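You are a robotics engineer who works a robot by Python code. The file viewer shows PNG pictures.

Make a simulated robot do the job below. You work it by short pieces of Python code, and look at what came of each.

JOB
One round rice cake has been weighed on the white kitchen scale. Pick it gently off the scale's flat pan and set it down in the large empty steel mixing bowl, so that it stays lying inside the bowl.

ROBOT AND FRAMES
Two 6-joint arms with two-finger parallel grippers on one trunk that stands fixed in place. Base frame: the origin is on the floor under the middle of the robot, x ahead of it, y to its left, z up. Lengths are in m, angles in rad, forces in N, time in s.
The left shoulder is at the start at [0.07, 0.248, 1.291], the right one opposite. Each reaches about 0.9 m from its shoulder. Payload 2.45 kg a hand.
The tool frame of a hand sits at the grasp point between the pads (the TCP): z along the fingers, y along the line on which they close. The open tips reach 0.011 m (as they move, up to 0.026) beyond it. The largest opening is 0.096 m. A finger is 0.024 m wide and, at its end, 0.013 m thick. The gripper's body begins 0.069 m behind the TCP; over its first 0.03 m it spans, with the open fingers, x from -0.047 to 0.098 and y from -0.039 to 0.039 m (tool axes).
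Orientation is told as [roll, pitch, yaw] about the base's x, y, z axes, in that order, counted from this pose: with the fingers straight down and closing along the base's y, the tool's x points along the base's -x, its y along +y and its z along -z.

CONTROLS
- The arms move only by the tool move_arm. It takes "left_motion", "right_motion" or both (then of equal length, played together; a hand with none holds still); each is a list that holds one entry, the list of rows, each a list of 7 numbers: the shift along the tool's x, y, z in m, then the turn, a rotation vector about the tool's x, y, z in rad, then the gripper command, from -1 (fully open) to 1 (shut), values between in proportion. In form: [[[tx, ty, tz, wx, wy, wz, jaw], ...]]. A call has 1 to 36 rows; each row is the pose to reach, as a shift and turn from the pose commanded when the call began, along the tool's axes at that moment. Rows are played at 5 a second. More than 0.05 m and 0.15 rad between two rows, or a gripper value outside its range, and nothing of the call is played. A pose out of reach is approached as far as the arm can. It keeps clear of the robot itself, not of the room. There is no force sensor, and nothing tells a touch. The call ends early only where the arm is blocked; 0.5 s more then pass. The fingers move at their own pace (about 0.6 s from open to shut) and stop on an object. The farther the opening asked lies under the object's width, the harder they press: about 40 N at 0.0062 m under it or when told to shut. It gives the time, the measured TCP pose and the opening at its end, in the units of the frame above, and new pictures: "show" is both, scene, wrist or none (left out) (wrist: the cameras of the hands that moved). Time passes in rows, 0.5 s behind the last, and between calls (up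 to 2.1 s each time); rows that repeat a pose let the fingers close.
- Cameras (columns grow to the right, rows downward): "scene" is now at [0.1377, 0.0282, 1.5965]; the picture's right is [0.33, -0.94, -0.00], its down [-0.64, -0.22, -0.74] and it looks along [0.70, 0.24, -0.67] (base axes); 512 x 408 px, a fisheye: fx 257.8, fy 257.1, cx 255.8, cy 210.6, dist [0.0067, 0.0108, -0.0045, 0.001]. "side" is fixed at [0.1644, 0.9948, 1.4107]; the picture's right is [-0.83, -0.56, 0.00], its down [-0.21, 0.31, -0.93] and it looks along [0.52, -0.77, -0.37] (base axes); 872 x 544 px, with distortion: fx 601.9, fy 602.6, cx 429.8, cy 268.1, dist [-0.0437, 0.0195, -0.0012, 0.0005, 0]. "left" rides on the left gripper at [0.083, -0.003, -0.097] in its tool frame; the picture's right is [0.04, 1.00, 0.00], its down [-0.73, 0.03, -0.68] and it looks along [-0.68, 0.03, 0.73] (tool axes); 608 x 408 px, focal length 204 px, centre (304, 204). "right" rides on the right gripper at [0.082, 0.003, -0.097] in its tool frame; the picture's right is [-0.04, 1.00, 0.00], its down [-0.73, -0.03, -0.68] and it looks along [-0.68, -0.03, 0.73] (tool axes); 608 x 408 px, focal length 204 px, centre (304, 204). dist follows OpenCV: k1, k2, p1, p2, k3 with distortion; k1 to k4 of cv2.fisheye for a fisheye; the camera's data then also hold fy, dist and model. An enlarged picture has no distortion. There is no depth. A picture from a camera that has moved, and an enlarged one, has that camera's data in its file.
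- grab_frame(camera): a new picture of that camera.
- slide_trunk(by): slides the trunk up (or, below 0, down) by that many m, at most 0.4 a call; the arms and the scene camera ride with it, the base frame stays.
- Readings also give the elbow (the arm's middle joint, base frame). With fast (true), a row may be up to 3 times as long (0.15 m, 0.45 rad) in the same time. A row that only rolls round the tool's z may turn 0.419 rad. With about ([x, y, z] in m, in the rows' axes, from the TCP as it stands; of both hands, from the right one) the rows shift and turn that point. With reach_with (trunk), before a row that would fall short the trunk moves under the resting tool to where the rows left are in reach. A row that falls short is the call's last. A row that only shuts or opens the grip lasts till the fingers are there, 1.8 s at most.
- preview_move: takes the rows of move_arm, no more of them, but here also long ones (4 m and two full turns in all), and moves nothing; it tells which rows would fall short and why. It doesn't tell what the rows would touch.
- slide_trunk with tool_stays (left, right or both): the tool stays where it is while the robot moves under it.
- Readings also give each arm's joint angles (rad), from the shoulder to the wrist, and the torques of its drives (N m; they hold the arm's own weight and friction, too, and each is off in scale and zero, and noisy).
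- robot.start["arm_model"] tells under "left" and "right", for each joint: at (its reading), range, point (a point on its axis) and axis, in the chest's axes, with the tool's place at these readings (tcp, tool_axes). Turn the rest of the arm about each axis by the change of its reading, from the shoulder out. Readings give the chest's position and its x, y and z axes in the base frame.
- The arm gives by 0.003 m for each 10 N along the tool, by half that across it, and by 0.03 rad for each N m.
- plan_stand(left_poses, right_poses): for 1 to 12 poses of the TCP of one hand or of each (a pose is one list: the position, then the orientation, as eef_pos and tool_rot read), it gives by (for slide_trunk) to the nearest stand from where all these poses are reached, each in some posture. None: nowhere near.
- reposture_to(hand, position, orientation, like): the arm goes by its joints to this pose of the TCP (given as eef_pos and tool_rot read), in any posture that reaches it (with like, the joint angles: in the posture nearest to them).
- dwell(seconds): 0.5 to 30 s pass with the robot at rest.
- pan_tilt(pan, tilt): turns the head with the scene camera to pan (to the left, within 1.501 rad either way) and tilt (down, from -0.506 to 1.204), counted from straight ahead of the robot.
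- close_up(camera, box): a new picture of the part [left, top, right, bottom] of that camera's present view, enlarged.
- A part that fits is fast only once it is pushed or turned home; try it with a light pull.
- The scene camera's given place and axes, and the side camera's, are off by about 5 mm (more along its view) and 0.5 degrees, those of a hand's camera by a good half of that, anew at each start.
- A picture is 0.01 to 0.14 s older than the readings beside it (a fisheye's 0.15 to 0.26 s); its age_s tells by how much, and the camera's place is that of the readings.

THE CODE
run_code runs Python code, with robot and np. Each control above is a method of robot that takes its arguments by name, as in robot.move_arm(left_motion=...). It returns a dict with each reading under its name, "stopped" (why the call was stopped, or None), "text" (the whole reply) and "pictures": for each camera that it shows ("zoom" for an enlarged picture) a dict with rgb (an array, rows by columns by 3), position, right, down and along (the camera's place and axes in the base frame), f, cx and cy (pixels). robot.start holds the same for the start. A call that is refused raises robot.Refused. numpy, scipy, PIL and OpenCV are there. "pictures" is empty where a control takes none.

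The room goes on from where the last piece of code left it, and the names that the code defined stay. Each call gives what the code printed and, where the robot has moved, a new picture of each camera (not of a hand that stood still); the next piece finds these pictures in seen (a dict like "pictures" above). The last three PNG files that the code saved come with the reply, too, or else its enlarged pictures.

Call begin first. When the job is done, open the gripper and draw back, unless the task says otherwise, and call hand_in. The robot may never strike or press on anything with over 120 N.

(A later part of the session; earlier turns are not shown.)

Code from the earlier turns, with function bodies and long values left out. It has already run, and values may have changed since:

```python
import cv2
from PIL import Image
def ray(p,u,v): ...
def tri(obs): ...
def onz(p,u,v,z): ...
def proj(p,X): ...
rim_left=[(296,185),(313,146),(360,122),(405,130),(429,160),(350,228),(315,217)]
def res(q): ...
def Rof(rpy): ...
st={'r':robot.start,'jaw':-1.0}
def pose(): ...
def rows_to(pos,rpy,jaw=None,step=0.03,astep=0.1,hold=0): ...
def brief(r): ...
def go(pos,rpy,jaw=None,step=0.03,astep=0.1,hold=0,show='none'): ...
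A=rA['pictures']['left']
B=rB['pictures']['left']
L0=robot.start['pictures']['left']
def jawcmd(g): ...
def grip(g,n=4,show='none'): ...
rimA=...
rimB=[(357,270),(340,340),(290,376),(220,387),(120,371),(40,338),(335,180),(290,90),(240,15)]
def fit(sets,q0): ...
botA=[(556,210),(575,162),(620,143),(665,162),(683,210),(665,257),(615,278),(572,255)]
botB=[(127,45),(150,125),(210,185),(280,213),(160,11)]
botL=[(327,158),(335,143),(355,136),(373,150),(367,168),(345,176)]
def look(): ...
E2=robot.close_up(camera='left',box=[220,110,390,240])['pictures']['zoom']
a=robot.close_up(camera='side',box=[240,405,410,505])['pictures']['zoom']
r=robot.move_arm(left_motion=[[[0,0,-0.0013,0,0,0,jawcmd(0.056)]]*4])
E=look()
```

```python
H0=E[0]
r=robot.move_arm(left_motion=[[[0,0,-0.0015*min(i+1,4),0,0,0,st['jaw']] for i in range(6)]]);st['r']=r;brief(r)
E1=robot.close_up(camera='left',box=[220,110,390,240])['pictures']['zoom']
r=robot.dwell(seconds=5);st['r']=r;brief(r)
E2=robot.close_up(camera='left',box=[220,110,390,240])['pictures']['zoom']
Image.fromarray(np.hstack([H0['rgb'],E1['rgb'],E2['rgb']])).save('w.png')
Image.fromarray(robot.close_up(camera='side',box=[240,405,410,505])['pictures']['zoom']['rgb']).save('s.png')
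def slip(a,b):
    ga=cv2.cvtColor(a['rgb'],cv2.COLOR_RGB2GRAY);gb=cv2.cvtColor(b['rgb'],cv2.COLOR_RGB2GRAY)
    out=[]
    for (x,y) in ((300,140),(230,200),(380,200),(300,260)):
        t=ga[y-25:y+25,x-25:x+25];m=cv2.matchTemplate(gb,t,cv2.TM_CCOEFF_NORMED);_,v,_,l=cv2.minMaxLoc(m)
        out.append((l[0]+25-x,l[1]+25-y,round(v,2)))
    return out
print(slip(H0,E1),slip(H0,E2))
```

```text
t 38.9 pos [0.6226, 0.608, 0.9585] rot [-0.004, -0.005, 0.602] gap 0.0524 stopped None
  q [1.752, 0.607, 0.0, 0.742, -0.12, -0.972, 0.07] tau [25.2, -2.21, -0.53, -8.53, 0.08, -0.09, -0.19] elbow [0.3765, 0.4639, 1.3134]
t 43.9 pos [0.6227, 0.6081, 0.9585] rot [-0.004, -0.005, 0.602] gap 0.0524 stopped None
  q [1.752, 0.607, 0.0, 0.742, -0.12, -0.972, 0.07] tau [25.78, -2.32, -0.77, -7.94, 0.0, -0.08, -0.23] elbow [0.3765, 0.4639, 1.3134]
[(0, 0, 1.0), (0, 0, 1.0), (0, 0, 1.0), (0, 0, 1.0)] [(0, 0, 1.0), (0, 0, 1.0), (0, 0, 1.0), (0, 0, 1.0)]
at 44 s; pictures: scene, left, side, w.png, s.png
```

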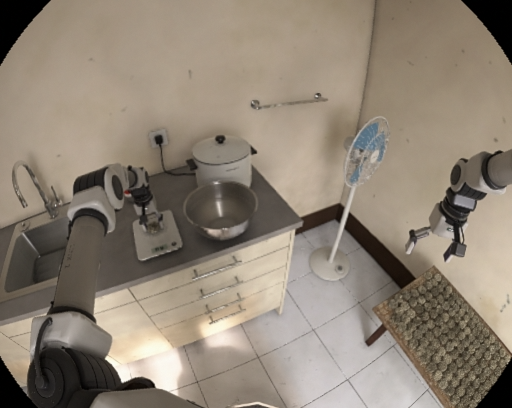

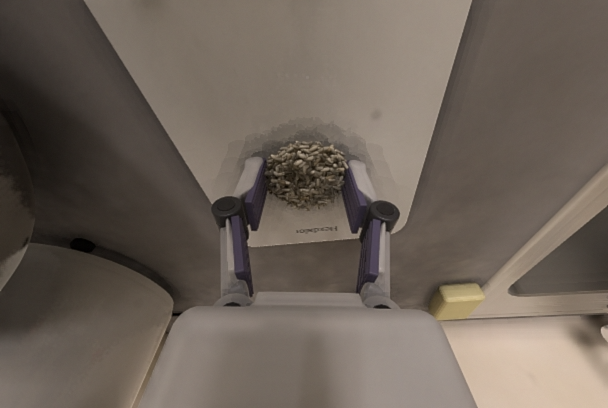

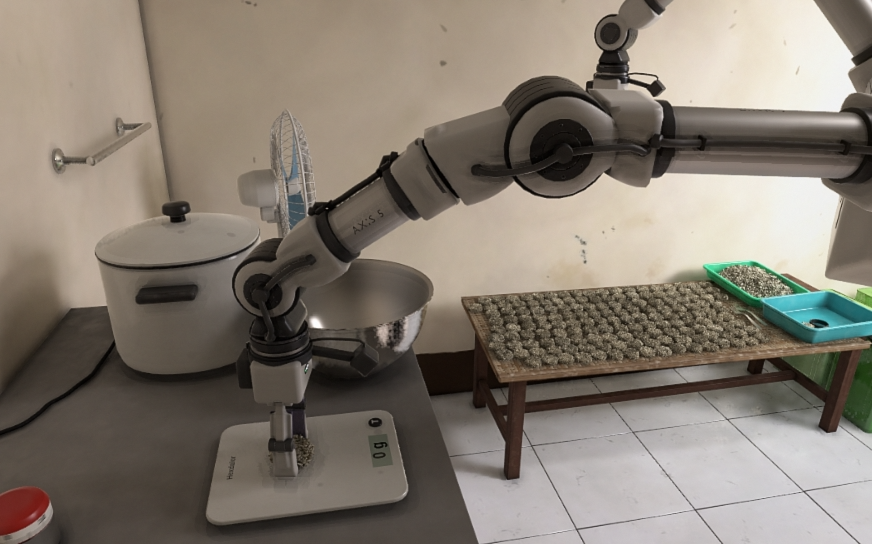

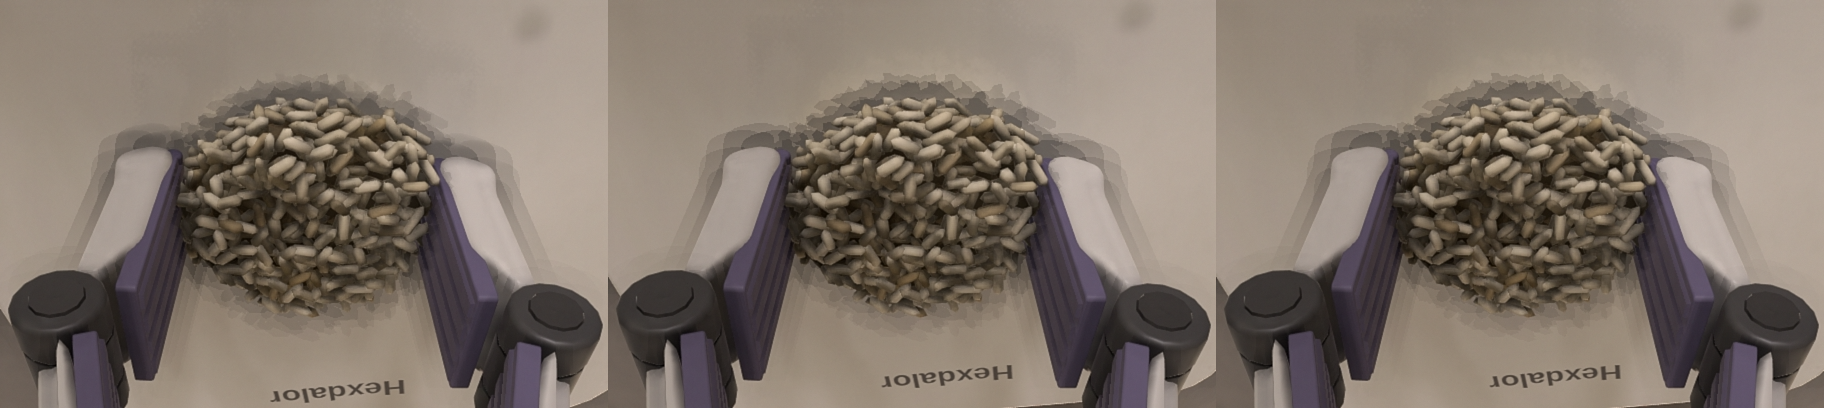

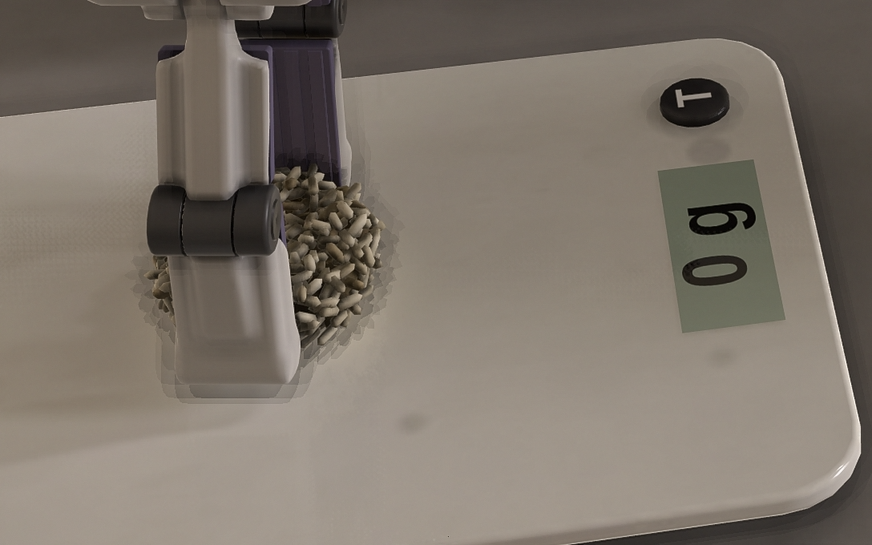

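```python
r=go([0.622,0.608,1.10],[0,0,0.6],step=0.012)
print(slip(H0,robot.close_up(camera='left',box=[220,110,390,240])['pictures']['zoom']))
rF=go([0.738,0.371,1.10],[0,0,0.5],step=0.015,hold=2,show='both')
print(slip(H0,robot.close_up(camera='left',box=[220,110,390,240])['pictures']['zoom']))
F=rF['pictures']['left'];Image.fromarray(F['rgb']).resize((1216,816),Image.LANCZOS).save('F.png')
```

```text
t 46.7 pos [0.6217, 0.6071, 1.1004] rot [0.004, -0.002, 0.603] gap 0.0524 stopped None
  q [2.066, 0.628, 0.0, 0.845, -0.314, -1.154, 0.162] tau [24.13, -7.29, -0.73, -8.47, 0.14, -0.2, -0.27] elbow [0.3519, 0.4706, 1.4113]
[(0, 0, 0.99), (0, 0, 0.96), (0, 0, 0.98), (0, 0, 0.97)]
t 51.7 pos [0.7356, 0.3698, 1.0999] rot [-0.001, 0.0, 0.498] gap 0.0524 stopped None
  q [1.895, 0.19, 0.0, 0.644, -0.063, -1.243, 0.339] tau [30.77, -1.33, -0.68, -9.25, -0.01, -0.09, -0.19] elbow [0.4273, 0.3184, 1.3781]
[(0, 0, 0.98), (0, 0, 0.98), (0, 0, 0.97), (0, 0, 0.94)]
at 52 s; pictures: scene, left, side, F.png
```

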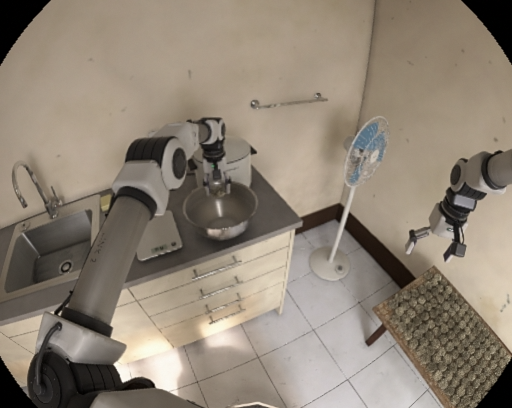

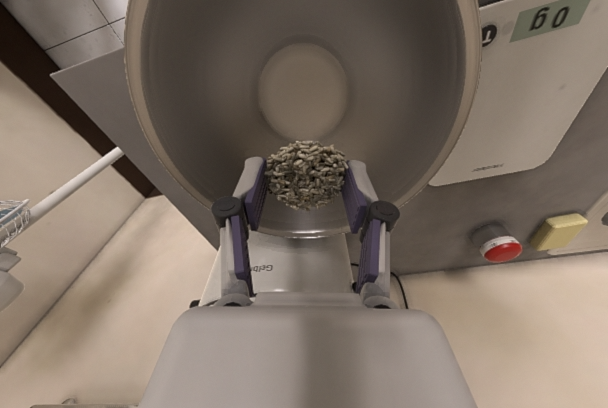

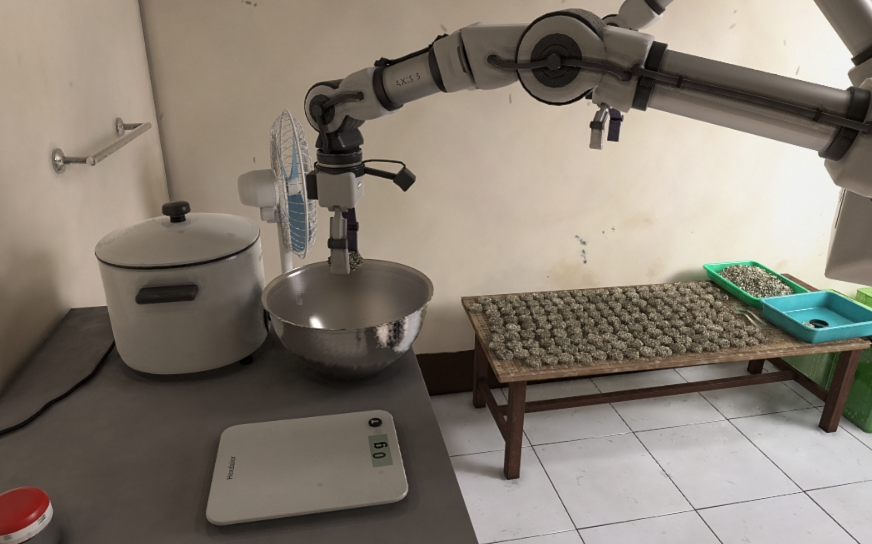

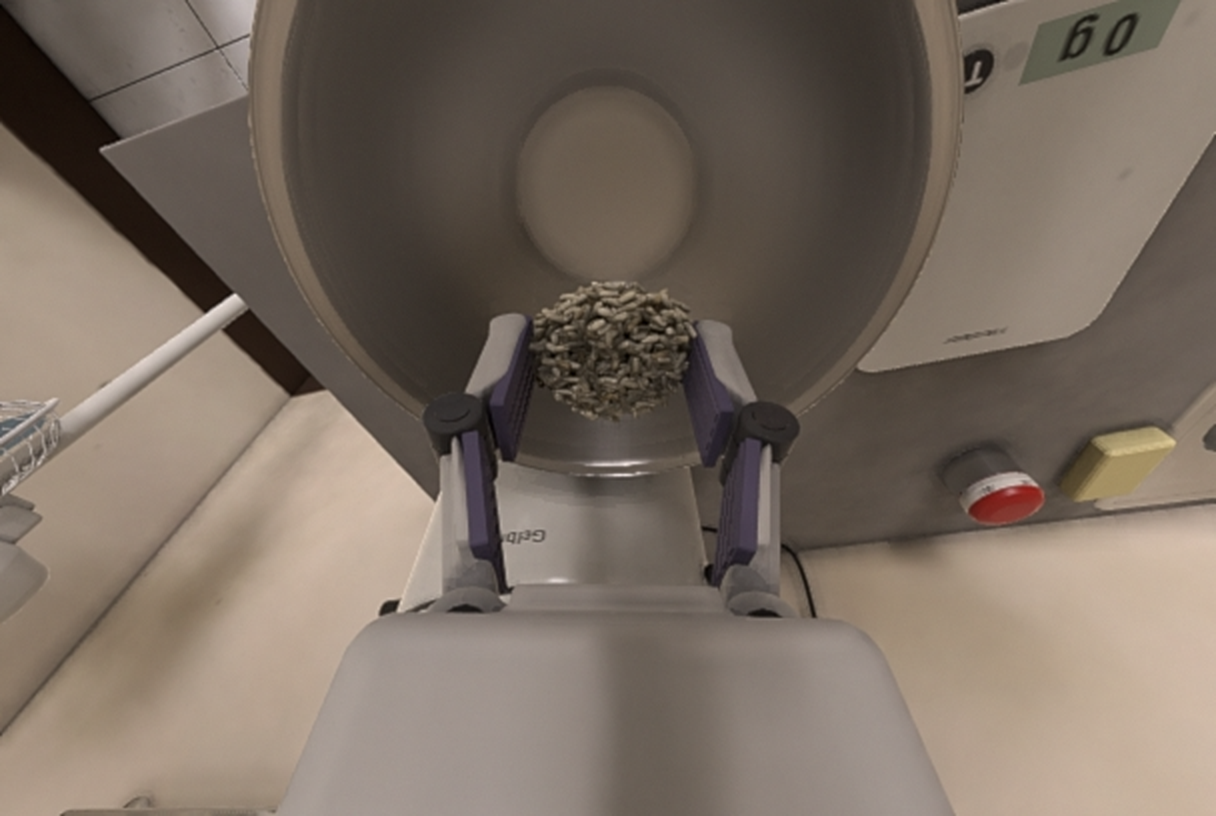

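```python
print('counter corner',tri([(A,284/2,220/2),(F,101/2,149/2),(L0,249,193)]))
botF=[(518,180),(530,130),(565,96),(605,86),(650,97),(682,135),(694,185),(682,235),(650,270),(565,265),(532,230)]
fit([(A,botA,2),(B,botB,2),(L0,botL,1),(F,botF,2)],[0.72,0.36,0.92,0.05])
rimF=[(248,90),(262,200),(305,305),(380,385),(610,476),(840,390),(915,290),(955,180),(963,80)]
fit([(A,rimA,2),(B,rimB,2),(L0,rim_left,1),(F,rimF,2)],[0.72,0.36,1.03,0.13])
print(rF['text'])
print(robot.preview_move(left_motion=[rows_to([0.739,0.371,0.93],[0,0,0.5],step=0.012)])['text'])
rG=go([0.739,0.371,1.0],[0,0,0.5],step=0.012,hold=2,show='both')
Gp=rG['pictures']['left'];Image.fromarray(Gp['rgb']).resize((1216,816),Image.LANCZOS).save('F.png')
Image.fromarray(robot.close_up(camera='side',box=[240,190,460,390])['pictures']['zoom']['rgb']).save('s.png')
```

```text
counter corner (array([0.8586, 0.1005, 0.9188]), [0.0026, 0.0018, 0.0033])
[0.7333 0.3683 0.9124 0.0565] [ 0.0012  0.0021  0.0013  0.0008 -0.      0.0003  0.0008  0.0002 -0.0013
  0.     -0.0007  0.0016 -0.0024  0.0011 -0.0012 -0.003  -0.0014  0.0016
  0.0013 -0.0001  0.0013  0.001   0.0007  0.0013 -0.0002 -0.0006 -0.0001
  0.0005 -0.0035 -0.0025]
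[0.7325 0.3673 1.0355 0.1294] [ 0.0007  0.0004 -0.001  -0.001  -0.0011 -0.0024 -0.0011 -0.0045 -0.0064
  0.0019  0.002   0.0014  0.001   0.0018  0.0007  0.0016  0.0031 -0.0009
 -0.0008 -0.0015 -0.0017  0.0003  0.0036  0.004  -0.0004  0.0006 -0.0031
 -0.0054 -0.0011 -0.0003  0.0016 -0.002   0.0004  0.0054  0.0025  0.0013
  0.0003]
t: 51.7
left_eef_pos: [0.7356, 0.3698, 1.0999]
left_tool_rot: [-0.001, 0.0, 0.498]
left_finger_gap: 0.0524
left_joint angles: [1.895, 0.19, 0.0, 0.644, -0.063, -1.243, 0.339]
left_joint torques: [30.77, -1.33, -0.68, -9.25, -0.01, -0.09, -0.19]
left_elbow: [0.4273, 0.3184, 1.3781]
right_eef_pos: [0.5639, -0.2483, 1.189]
right_tool_rot: [0.0, 0.001, 0.0]
right_finger_gap: 0.096
right_joint angles: [2.548, 0.0, 0.0, 1.714, 0.0, -0.831, 0.0]
right_joint torques: [20.72, 3.21, -0.18, -8.06, 0.02, -0.09, -0.34]
right_elbow: [0.3051, -0.2471, 1.5881]
left joints allow a turn about the tool's z of: [3.316, -2.618]
trunk travel left (down, up): [-0.775, 0.065]
chest position: [0.0064, 0.0005, 1.2908]
chest axes: [[1.0, 0.0, -0.0047], [0.0, 1.0, -0.0006], [0.0047, 0.0006, 1.0]]
head pan, tilt: [0.333, 0.737]
left hand would fall short: row 14, 15 (row 14: the arm is stretched; short by 0.011 m and 0.0 rad; the last pose is in reach with the trunk moved by -0.05 m; with reach_with the robot looks for a place from which the rows are in reach)
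t 54.3 pos [0.7395, 0.3732, 0.999] rot [-0.001, 0.001, 0.498] gap 0.0524 stopped None
  q [1.679, 0.187, 0.0, 0.497, -0.021, -1.176, 0.321] tau [30.74, 0.07, -0.74, -9.14, 0.09, -0.18, -0.29] elbow [0.4389, 0.3183, 1.2968]
at 54 s; pictures: scene, left, side, F.png, s.png
```

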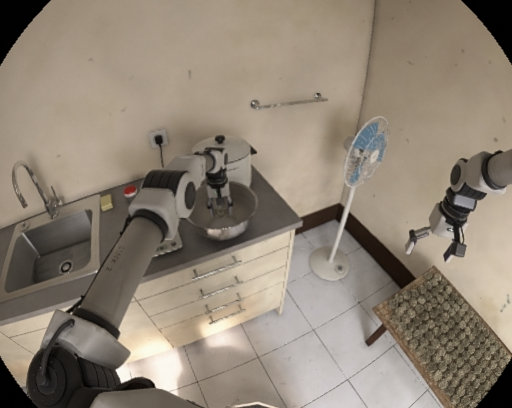

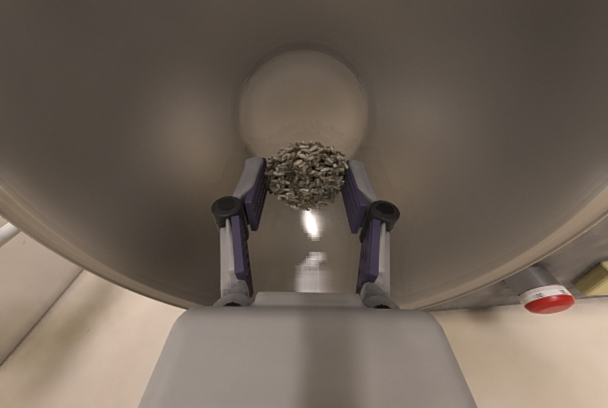

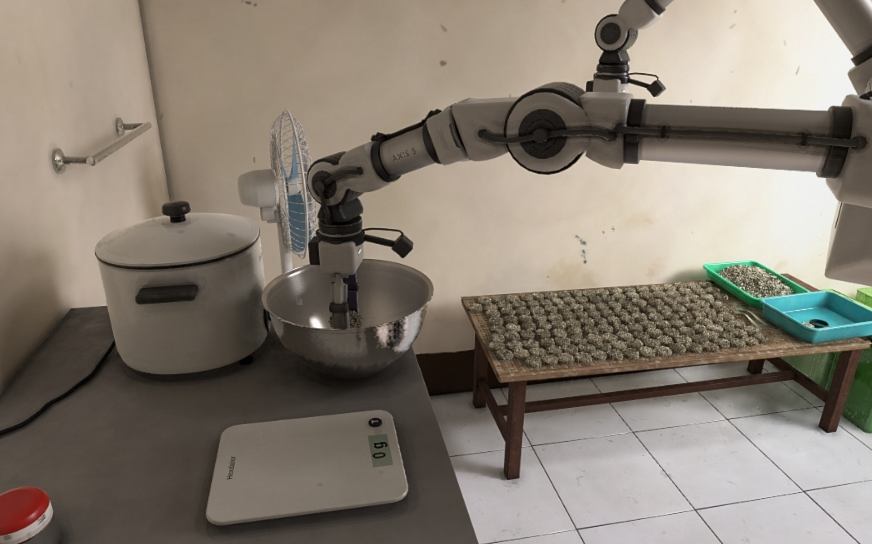

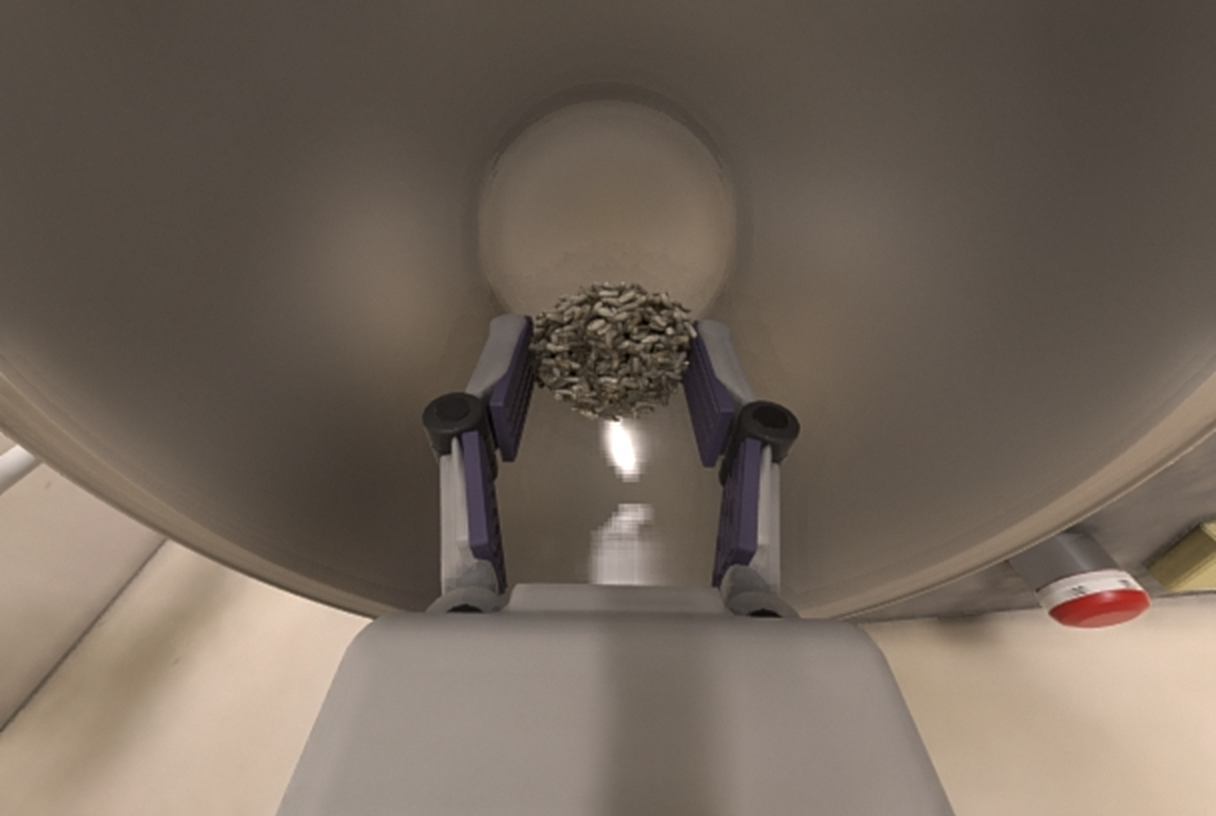

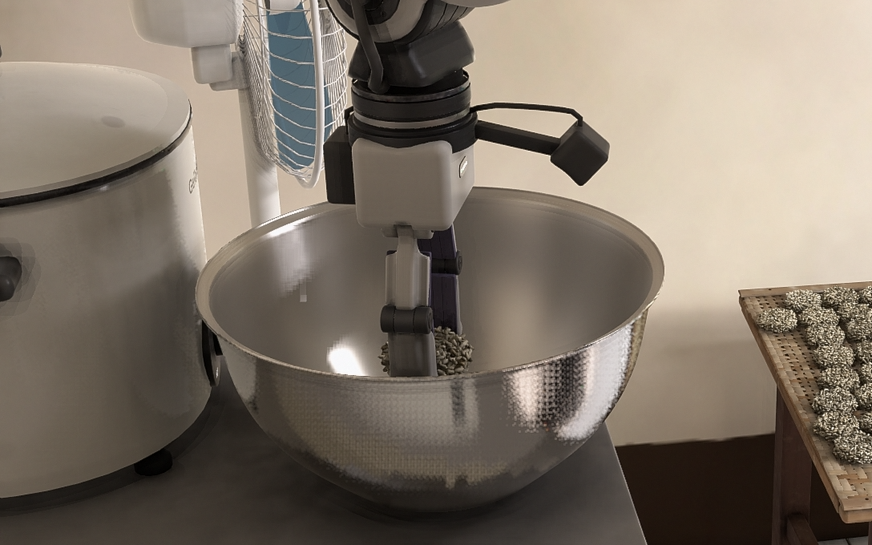

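```python
botG=[(479,225),(492,170),(535,120),(603,99),(670,115),(718,165),(735,225),(722,285),(495,285)]
fit([(A,botA,2),(B,botB,2),(L0,botL,1),(F,botF,2),(Gp,botG,2)],[0.72,0.36,0.92,0.05])
fit([(A,botA,2),(F,botF,2),(Gp,botG,2)],[0.72,0.36,0.92,0.05])
r=robot.slide_trunk(by=-0.08,tool_stays='left');st['r']=r;brief(r);print(r['chest position'])
print(slip(H0,robot.close_up(camera='left',box=[220,110,390,240])['pictures']['zoom']))
print(robot.preview_move(left_motion=[rows_to([0.739,0.371,0.925],[0,0,0.5],step=0.012)])['text'])
```

```text
[0.7334 0.3681 0.9122 0.0565] [ 0.0009  0.0019  0.0012  0.001   0.0003  0.0005  0.0007 -0.0001 -0.0014
 -0.0001 -0.0008  0.0016 -0.0025  0.0007 -0.0015 -0.003  -0.0012  0.0018
  0.0012 -0.0005  0.001   0.0009  0.0006  0.0014  0.     -0.0003  0.0002
  0.0007 -0.0037 -0.0028  0.0012  0.0011  0.0008  0.0001 -0.0001 -0.0007
 -0.0006 -0.0006 -0.0001]
[0.7334 0.3681 0.9097 0.057 ] [ 0.0006  0.001   0.0002  0.0002  0.0001  0.001   0.0015  0.0002 -0.0006
  0.0005  0.0002 -0.0002  0.0007 -0.0005 -0.0005  0.0004  0.0013 -0.003
 -0.0025  0.0012  0.0008  0.0002 -0.0007 -0.0008 -0.0012 -0.0006 -0.
  0.0005]
t 56.2 pos [0.7401, 0.3708, 0.9994] rot [-0.001, 0.0, 0.498] gap 0.0524 stopped None
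  q [1.843, 0.19, 0.0, 0.592, -0.052, -1.244, 0.332] tau [30.8, -1.6, -0.33, -9.35, -0.01, 0.02, -0.14] elbow [0.4337, 0.32, 1.2792]
[0.0057, 0.0002, 1.2101]
[(0, 0, 0.97), (0, 0, 0.92), (0, 0, 0.95), (0, 0, 0.93)]
every row is in reach
at 56 s; pictures: scene, right, side, 118_zoom.png
```

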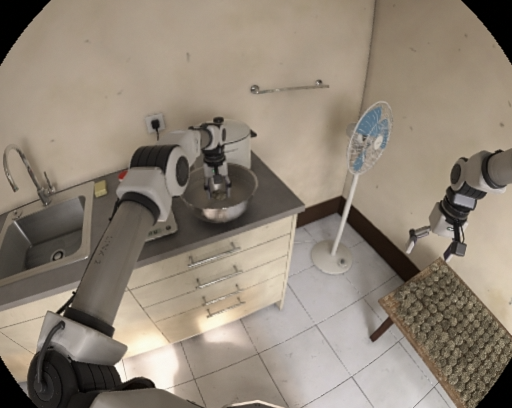

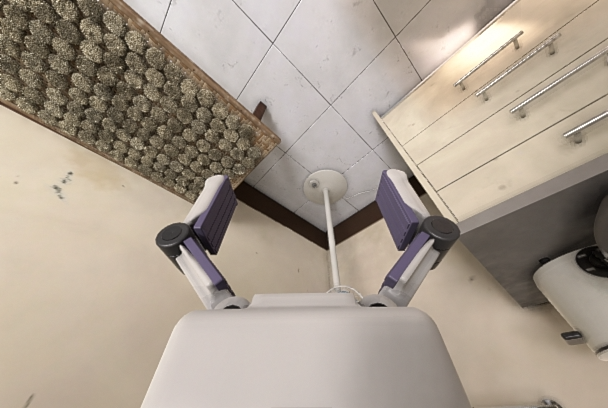

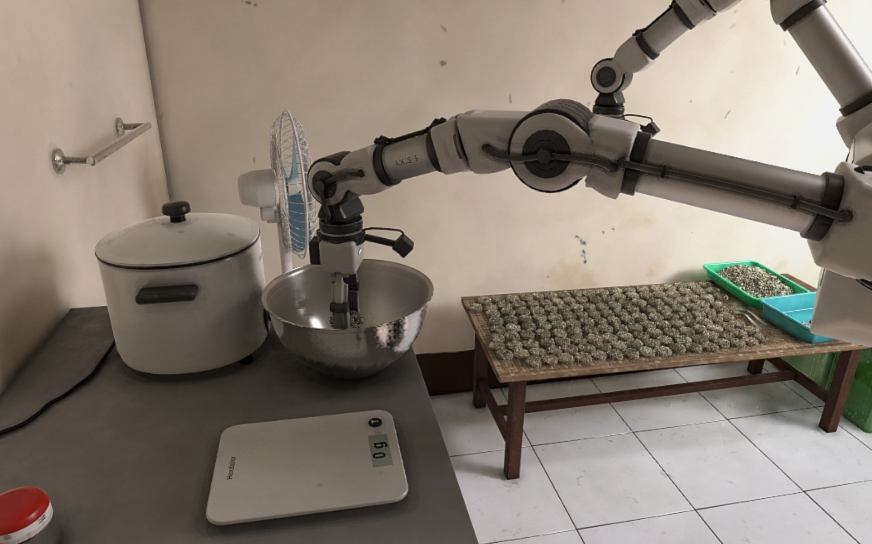

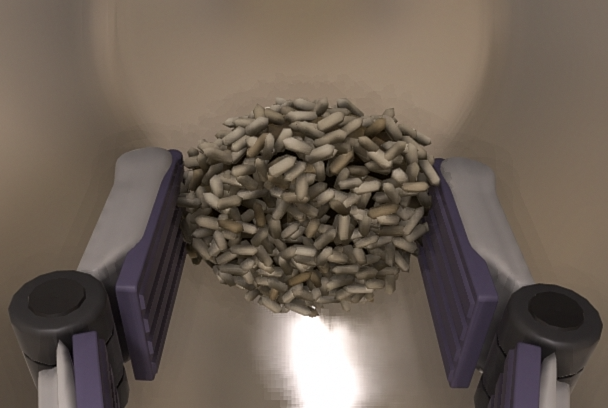

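```python
rH=go([0.7385,0.371,0.946],[0,0,0.5],step=0.008,hold=3,show='both')
Hp=rH['pictures']['left'];Image.fromarray(Hp['rgb']).resize((1216,816),Image.LANCZOS).save('F.png')
Image.fromarray(robot.close_up(camera='side',box=[240,190,460,390])['pictures']['zoom']['rgb']).save('s.png')
Image.fromarray(robot.close_up(camera='scene',box=[170,140,270,240])['pictures']['zoom']['rgb']).save('c.png')
```

```text
t 58.3 pos [0.7372, 0.3719, 0.9458] rot [-0.001, 0.001, 0.498] gap 0.0524 stopped None
  q [1.756, 0.188, 0.0, 0.578, -0.037, -1.171, 0.326] tau [30.93, -0.63, -1.04, -8.99, -0.01, -0.11, -0.18] elbow [0.4383, 0.3189, 1.2467]
at 58 s; pictures: scene, left, side, F.png, s.png, c.png
```

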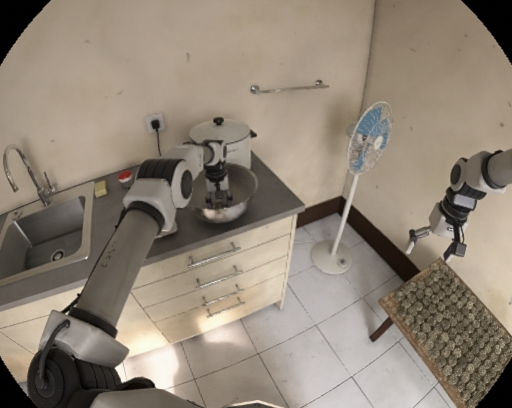

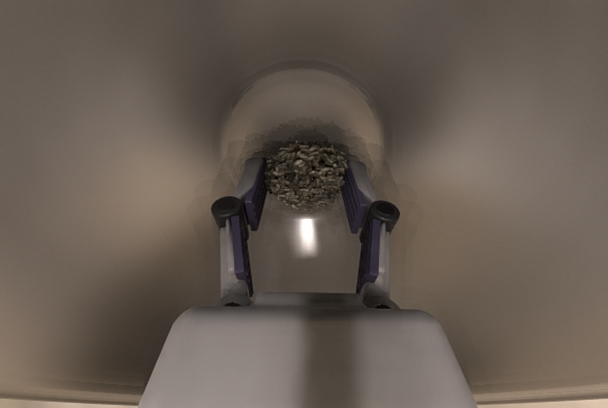

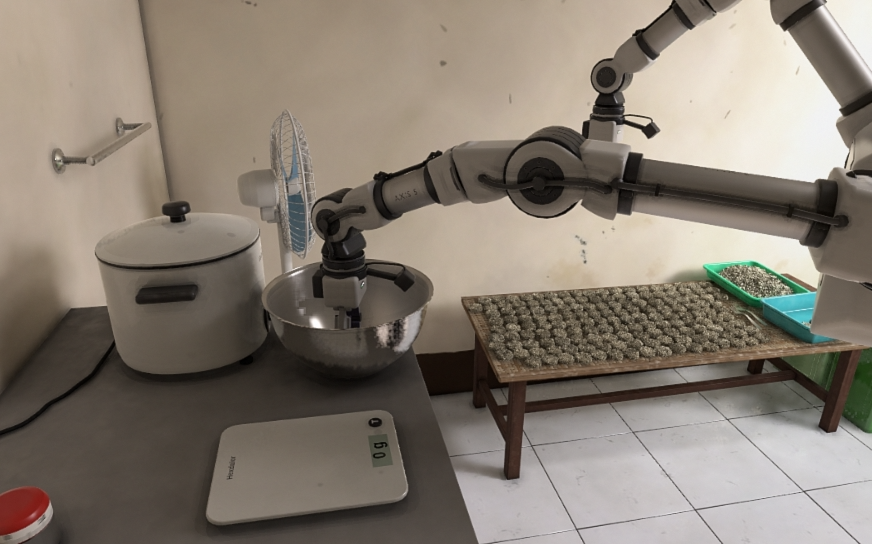

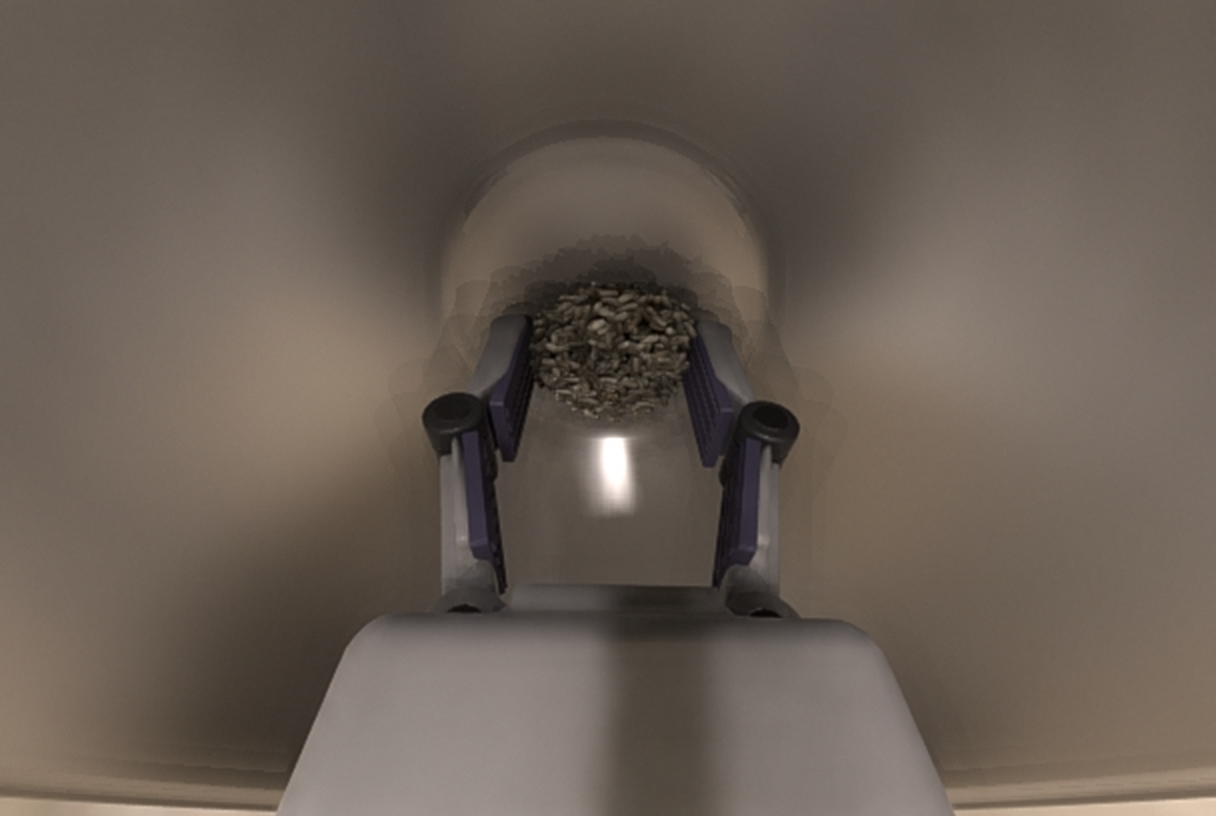

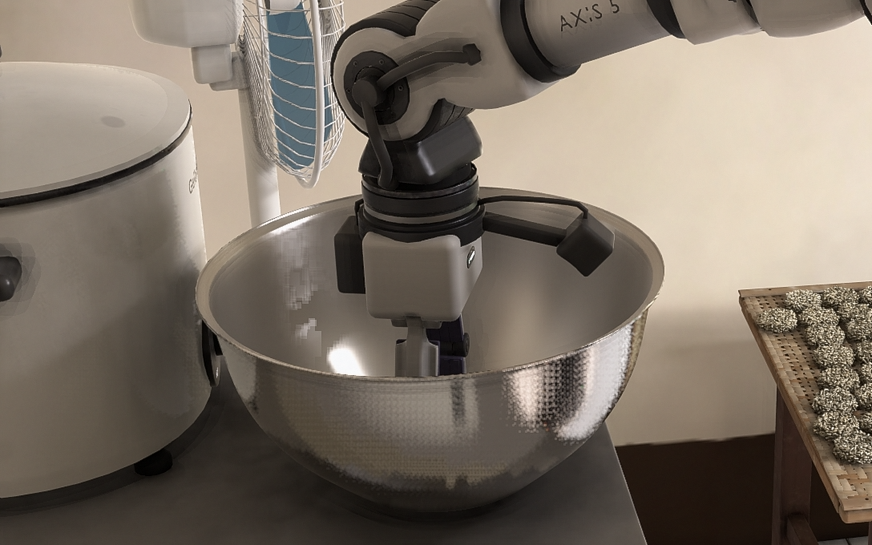

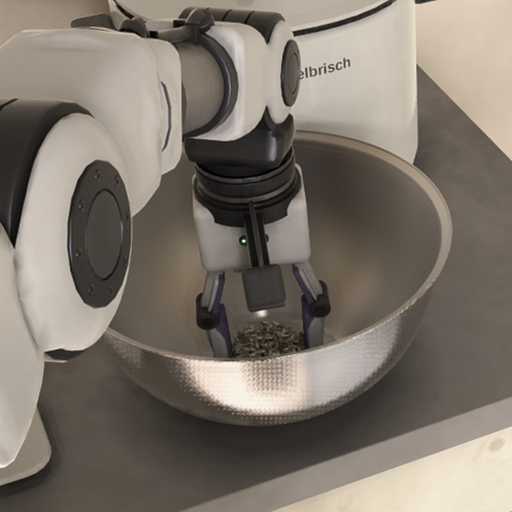

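```python
botH=[(441,280),(458,220),(510,165),(603,137),(690,165),(748,220),(768,285),(610,436)]
fit([(A,botA,2),(F,botF,2),(Gp,botG,2),(Hp,botH,2)],[0.72,0.36,0.92,0.05])
W0=robot.close_up(camera='left',box=[220,110,390,240])['pictures']['zoom']
def taus(n=6):
    T=[]
    for i in range(n):
        T.append(robot.dwell(seconds=0.5)['left_joint torques'])
    return np.mean(T,0)
def down(d):
    r=robot.move_arm(left_motion=[[[0,0,d/2,0,0,0,st['jaw']],[0,0,d,0,0,0,st['jaw']],[0,0,d,0,0,0,st['jaw']]]]);st['r']=r
    t=taus(4)
    w=robot.close_up(camera='left',box=[220,110,390,240])['pictures']['zoom']
    print(r['left_eef_pos'],r['left_finger_gap'],t,slip(W0,w),r['stopped']);return t,w
t0=taus(4);print(t0)
for d in (0.003,0.003,0.0015,0.0015):
    t,w=down(d)
    if t0[0]-t[0]>1.5 or max(abs(s[1]) for s in slip(W0,w))>=1: break
```

```text
[0.7311 0.3664 0.9206 0.0547] [ 0.0012  0.0022  0.0017  0.0016  0.0011  0.0013  0.0013  0.0003 -0.0007
  0.0006  0.0004  0.0002  0.0011  0.0001  0.      0.0007  0.0014 -0.0031
 -0.0026  0.0002  0.0004  0.0004 -0.0002 -0.0003 -0.001  -0.001  -0.0013
 -0.0013  0.0005  0.     -0.0005 -0.0007 -0.0022 -0.002  -0.0014  0.0017]
[30.905  -1.045  -0.8075 -8.8925  0.02   -0.0425 -0.205 ]
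[0.7384, 0.3707, 0.9432] 0.0524 [30.69   -0.86   -0.8375 -8.8575  0.     -0.0875 -0.1425] [(0, 0, 1.0), (0, 0, 1.0), (0, 0, 1.0), (0, 0, 1.0)] None
[0.7386, 0.3728, 0.9402] 0.0524 [30.7025 -0.9425 -0.8175 -8.8525  0.005  -0.0475 -0.1925] [(0, 0, 0.99), (0, 0, 0.99), (0, 0, 1.0), (0, 0, 1.0)] None
[0.7384, 0.3718, 0.9387] 0.0524 [30.9675 -0.7125 -0.745  -8.9725  0.0375 -0.09   -0.1675] [(0, 0, 0.99), (0, 0, 0.99), (0, 0, 0.99), (0, 0, 0.98)] None
[0.7384, 0.3717, 0.9383] 0.0524 [28.675  -1.2225 -0.9025 -7.5875  0.135  -0.17   -0.16  ] [(0, 0, 0.99), (0, 0, 0.96), (0, 0, 0.99), (0, 0, 0.99)] None
at 71 s; pictures: scene, left, side, 141_zoom.png, 147_zoom.png, 153_zoom.png
```

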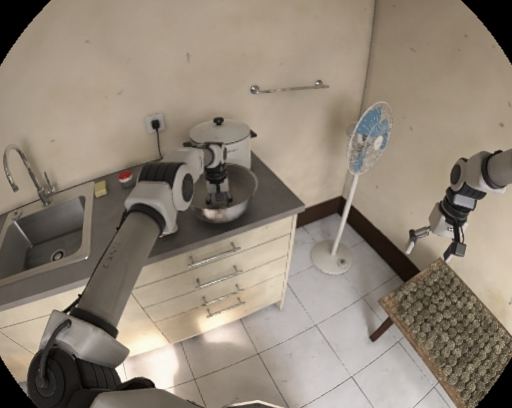

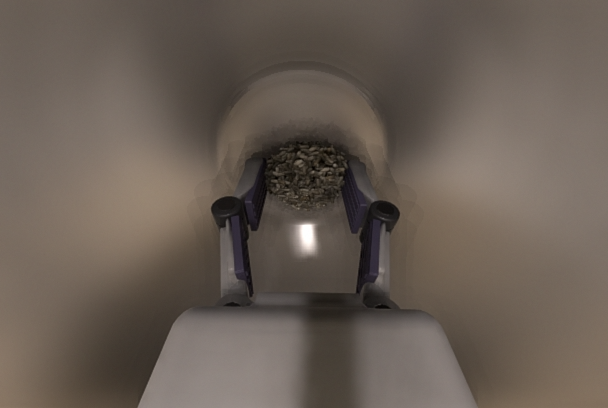

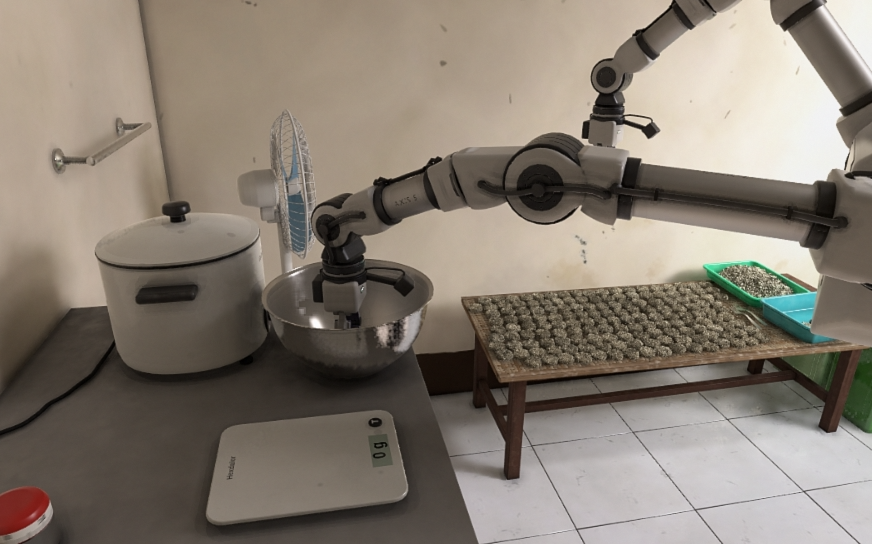

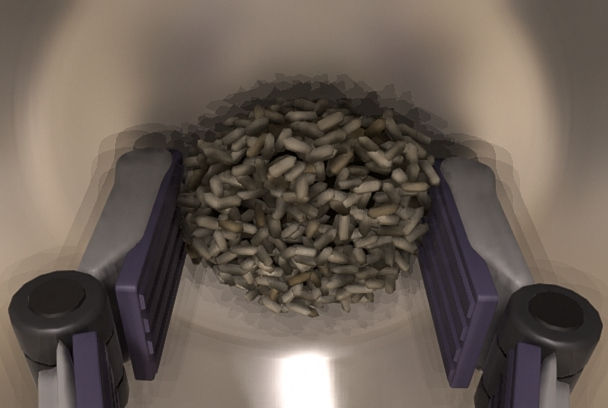

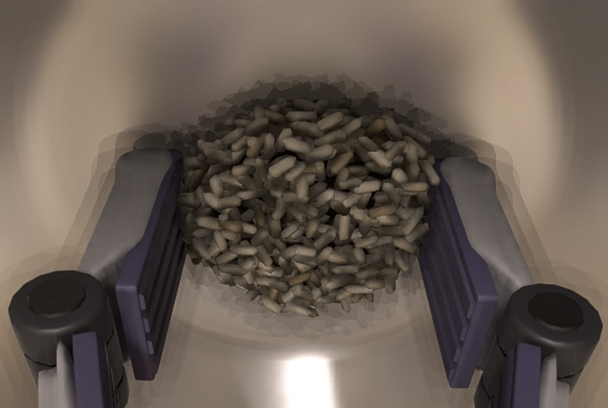

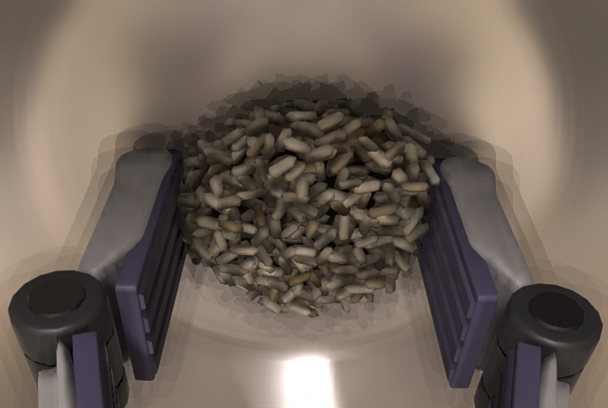

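```python
grip(0.056,n=4)
grip(0.066,n=4)
w=robot.close_up(camera='left',box=[220,110,390,240])['pictures']['zoom']
print(slip(W0,w),taus(3))
```

```text
cmd 0.056 gap 0.056 pos [0.7399, 0.371, 0.9379] None
cmd 0.066 gap 0.066 pos [0.7382, 0.3719, 0.9362] None
[(-2, 5, 0.96), (-2, 5, 0.91), (-1, 5, 0.95), (-1, 5, 0.92)] [30.55   -0.9667 -0.7    -8.8467  0.02   -0.0933 -0.1567]
at 75 s; pictures: scene, left, side, 157_zoom.png
```

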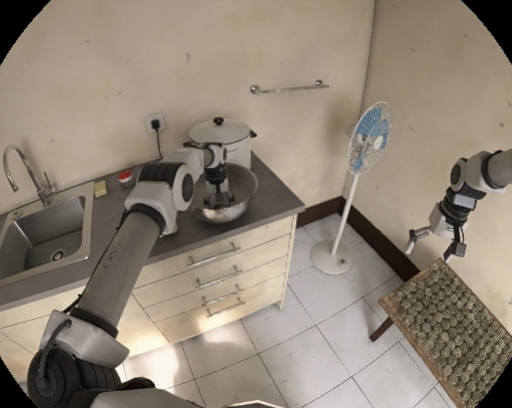

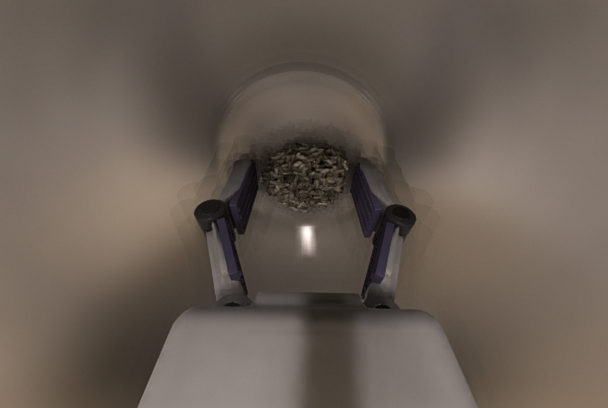

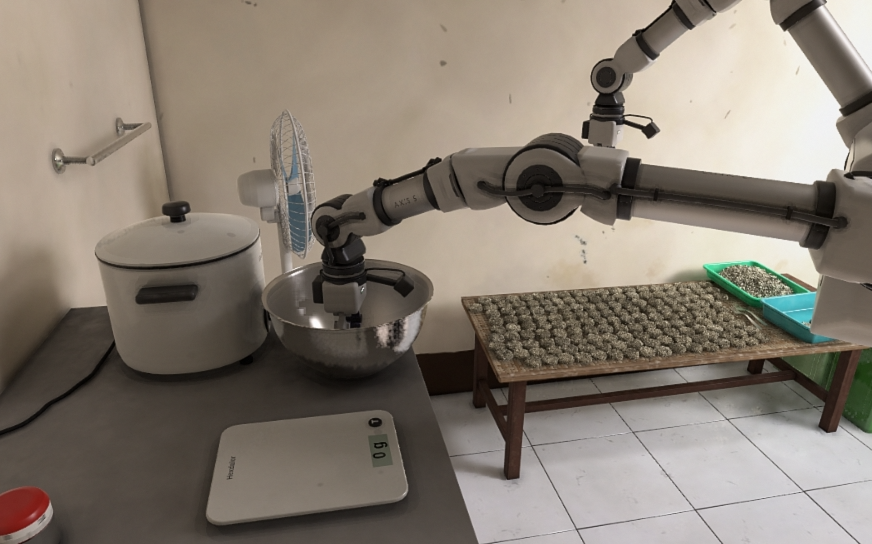

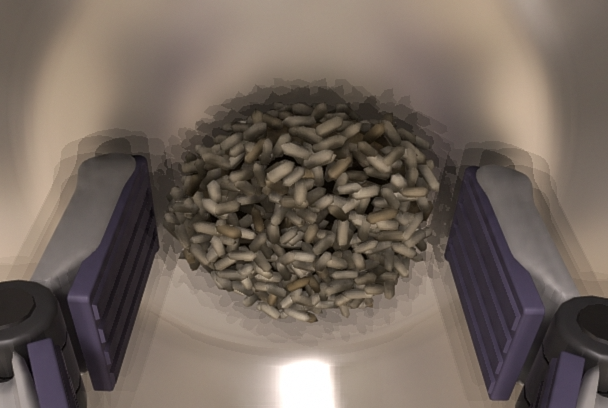

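```python
go([0.738,0.371,0.98],[0,0,0.5],step=0.008)
go([0.73,0.366,1.12],[0,0,0.5],step=0.02)
grip(0.096)
Image.fromarray(robot.close_up(camera='left',box=[220,20,390,170])['pictures']['zoom']['rgb']).save('w.png')
go([0.58,0.27,1.2],[0,0,0.2],step=0.025,hold=1)
r=robot.slide_trunk(by=0.08);st['r']=r;brief(r)
r=robot.dwell(seconds=2)
Image.fromarray(robot.close_up(camera='left',box=[240,40,560,250])['pictures']['zoom']['rgb']).save('c.png')
s=robot.grab_frame(camera='side')['pictures']['side']['rgb']
Image.fromarray(np.clip(np.abs(s.astype(int)-robot.start['pictures']['side']['rgb'].astype(int))*4,0,255).astype('uint8')).save('d.png')
```

```text
t 76.7 pos [0.7375, 0.3707, 0.9815] rot [-0.001, 0.001, 0.497] gap 0.066 stopped None
  q [1.822, 0.19, 0.0, 0.604, -0.049, -1.211, 0.332] tau [29.79, -1.55, -1.03, -9.44, 0.01, -0.22, -0.22] elbow [0.436, 0.322, 1.2722]
t 78.6 pos [0.7304, 0.3666, 1.1201] rot [0.0, 0.002, 0.508] gap 0.066 stopped None
  q [2.012, 0.18, 0.0, 0.569, -0.077, -1.436, 0.353] tau [29.31, -2.31, -0.92, -9.66, 0.01, -0.25, -0.19] elbow [0.4167, 0.3172, 1.3414]
cmd 0.096 gap 0.0959 pos [0.7313, 0.367, 1.1188] None
t 83.1 pos [0.5797, 0.2682, 1.2004] rot [0.005, -0.007, 0.197] gap 0.0959 stopped None
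  q [2.63, 0.045, 0.0, 1.529, -0.051, -1.091, 0.199] tau [20.41, -0.11, -0.71, -8.66, -0.01, -0.15, -0.19] elbow [0.2785, 0.2662, 1.5208]
t 84.7 pos [0.5799, 0.2683, 1.278] rot [0.005, -0.007, 0.197] gap 0.0959 stopped None
  q [2.63, 0.045, 0.0, 1.531, -0.052, -1.089, 0.199] tau [21.57, -1.05, -0.33, -8.75, -0.05, -0.2, -0.2] elbow [0.2813, 0.2664, 1.6025]
at 87 s; pictures: scene, right, left, side, w.png, c.png, d.png
```

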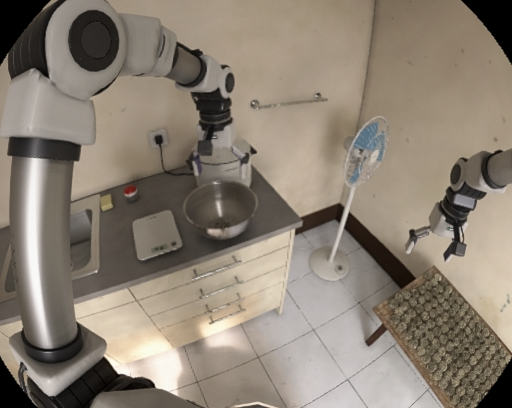

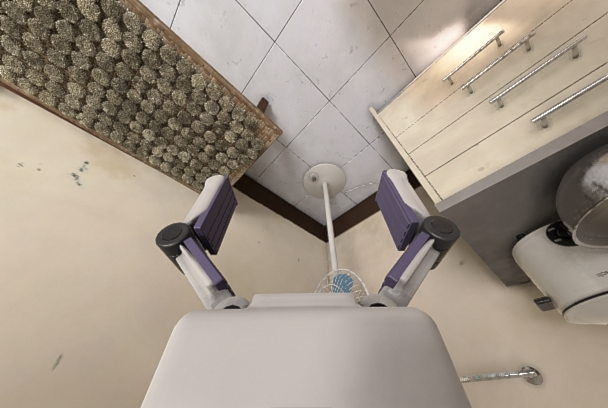

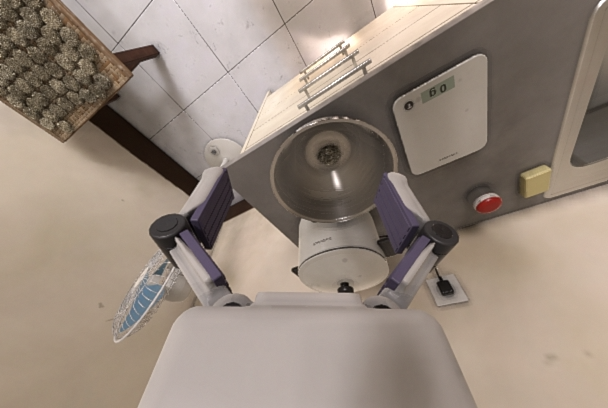

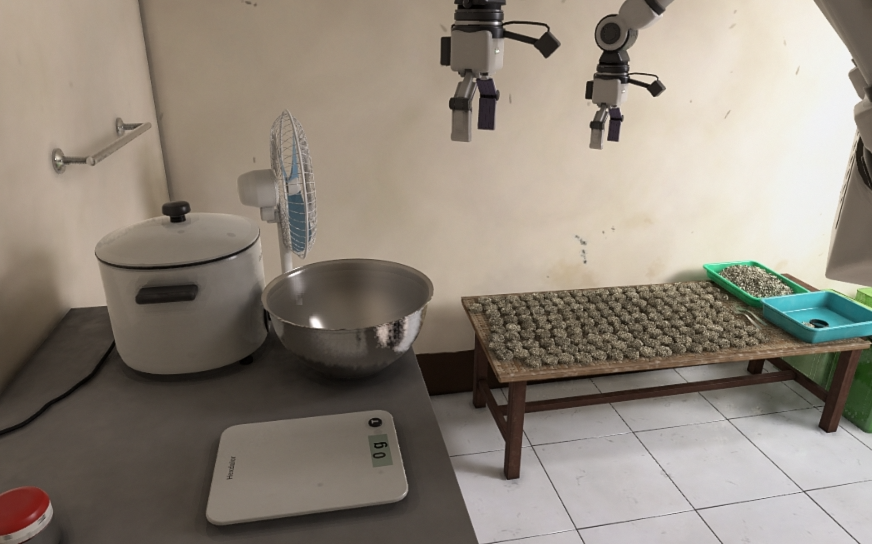

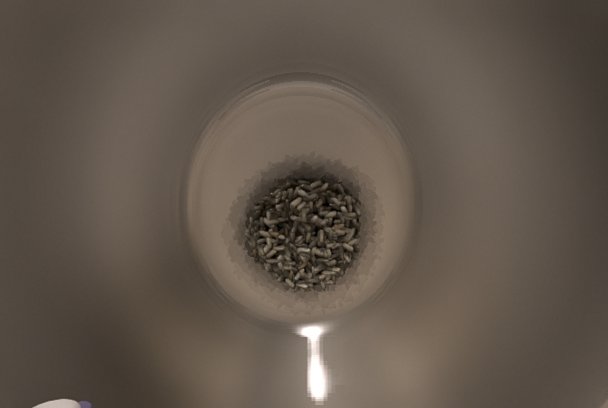

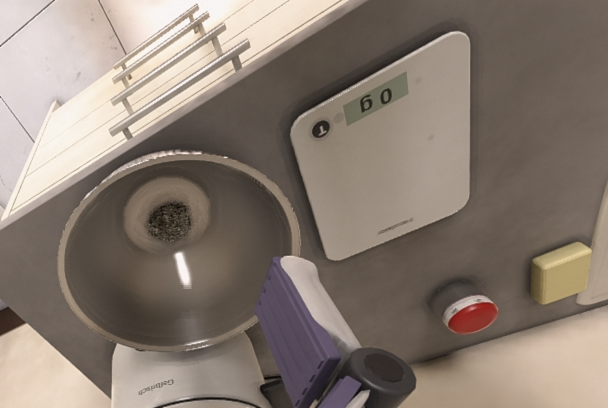

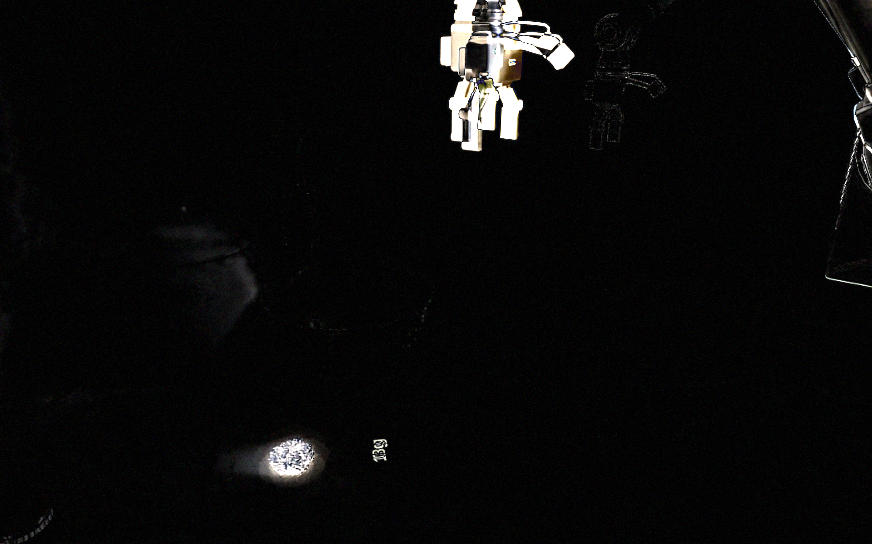

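Request:
hand_in()

```text
Handed in.
```

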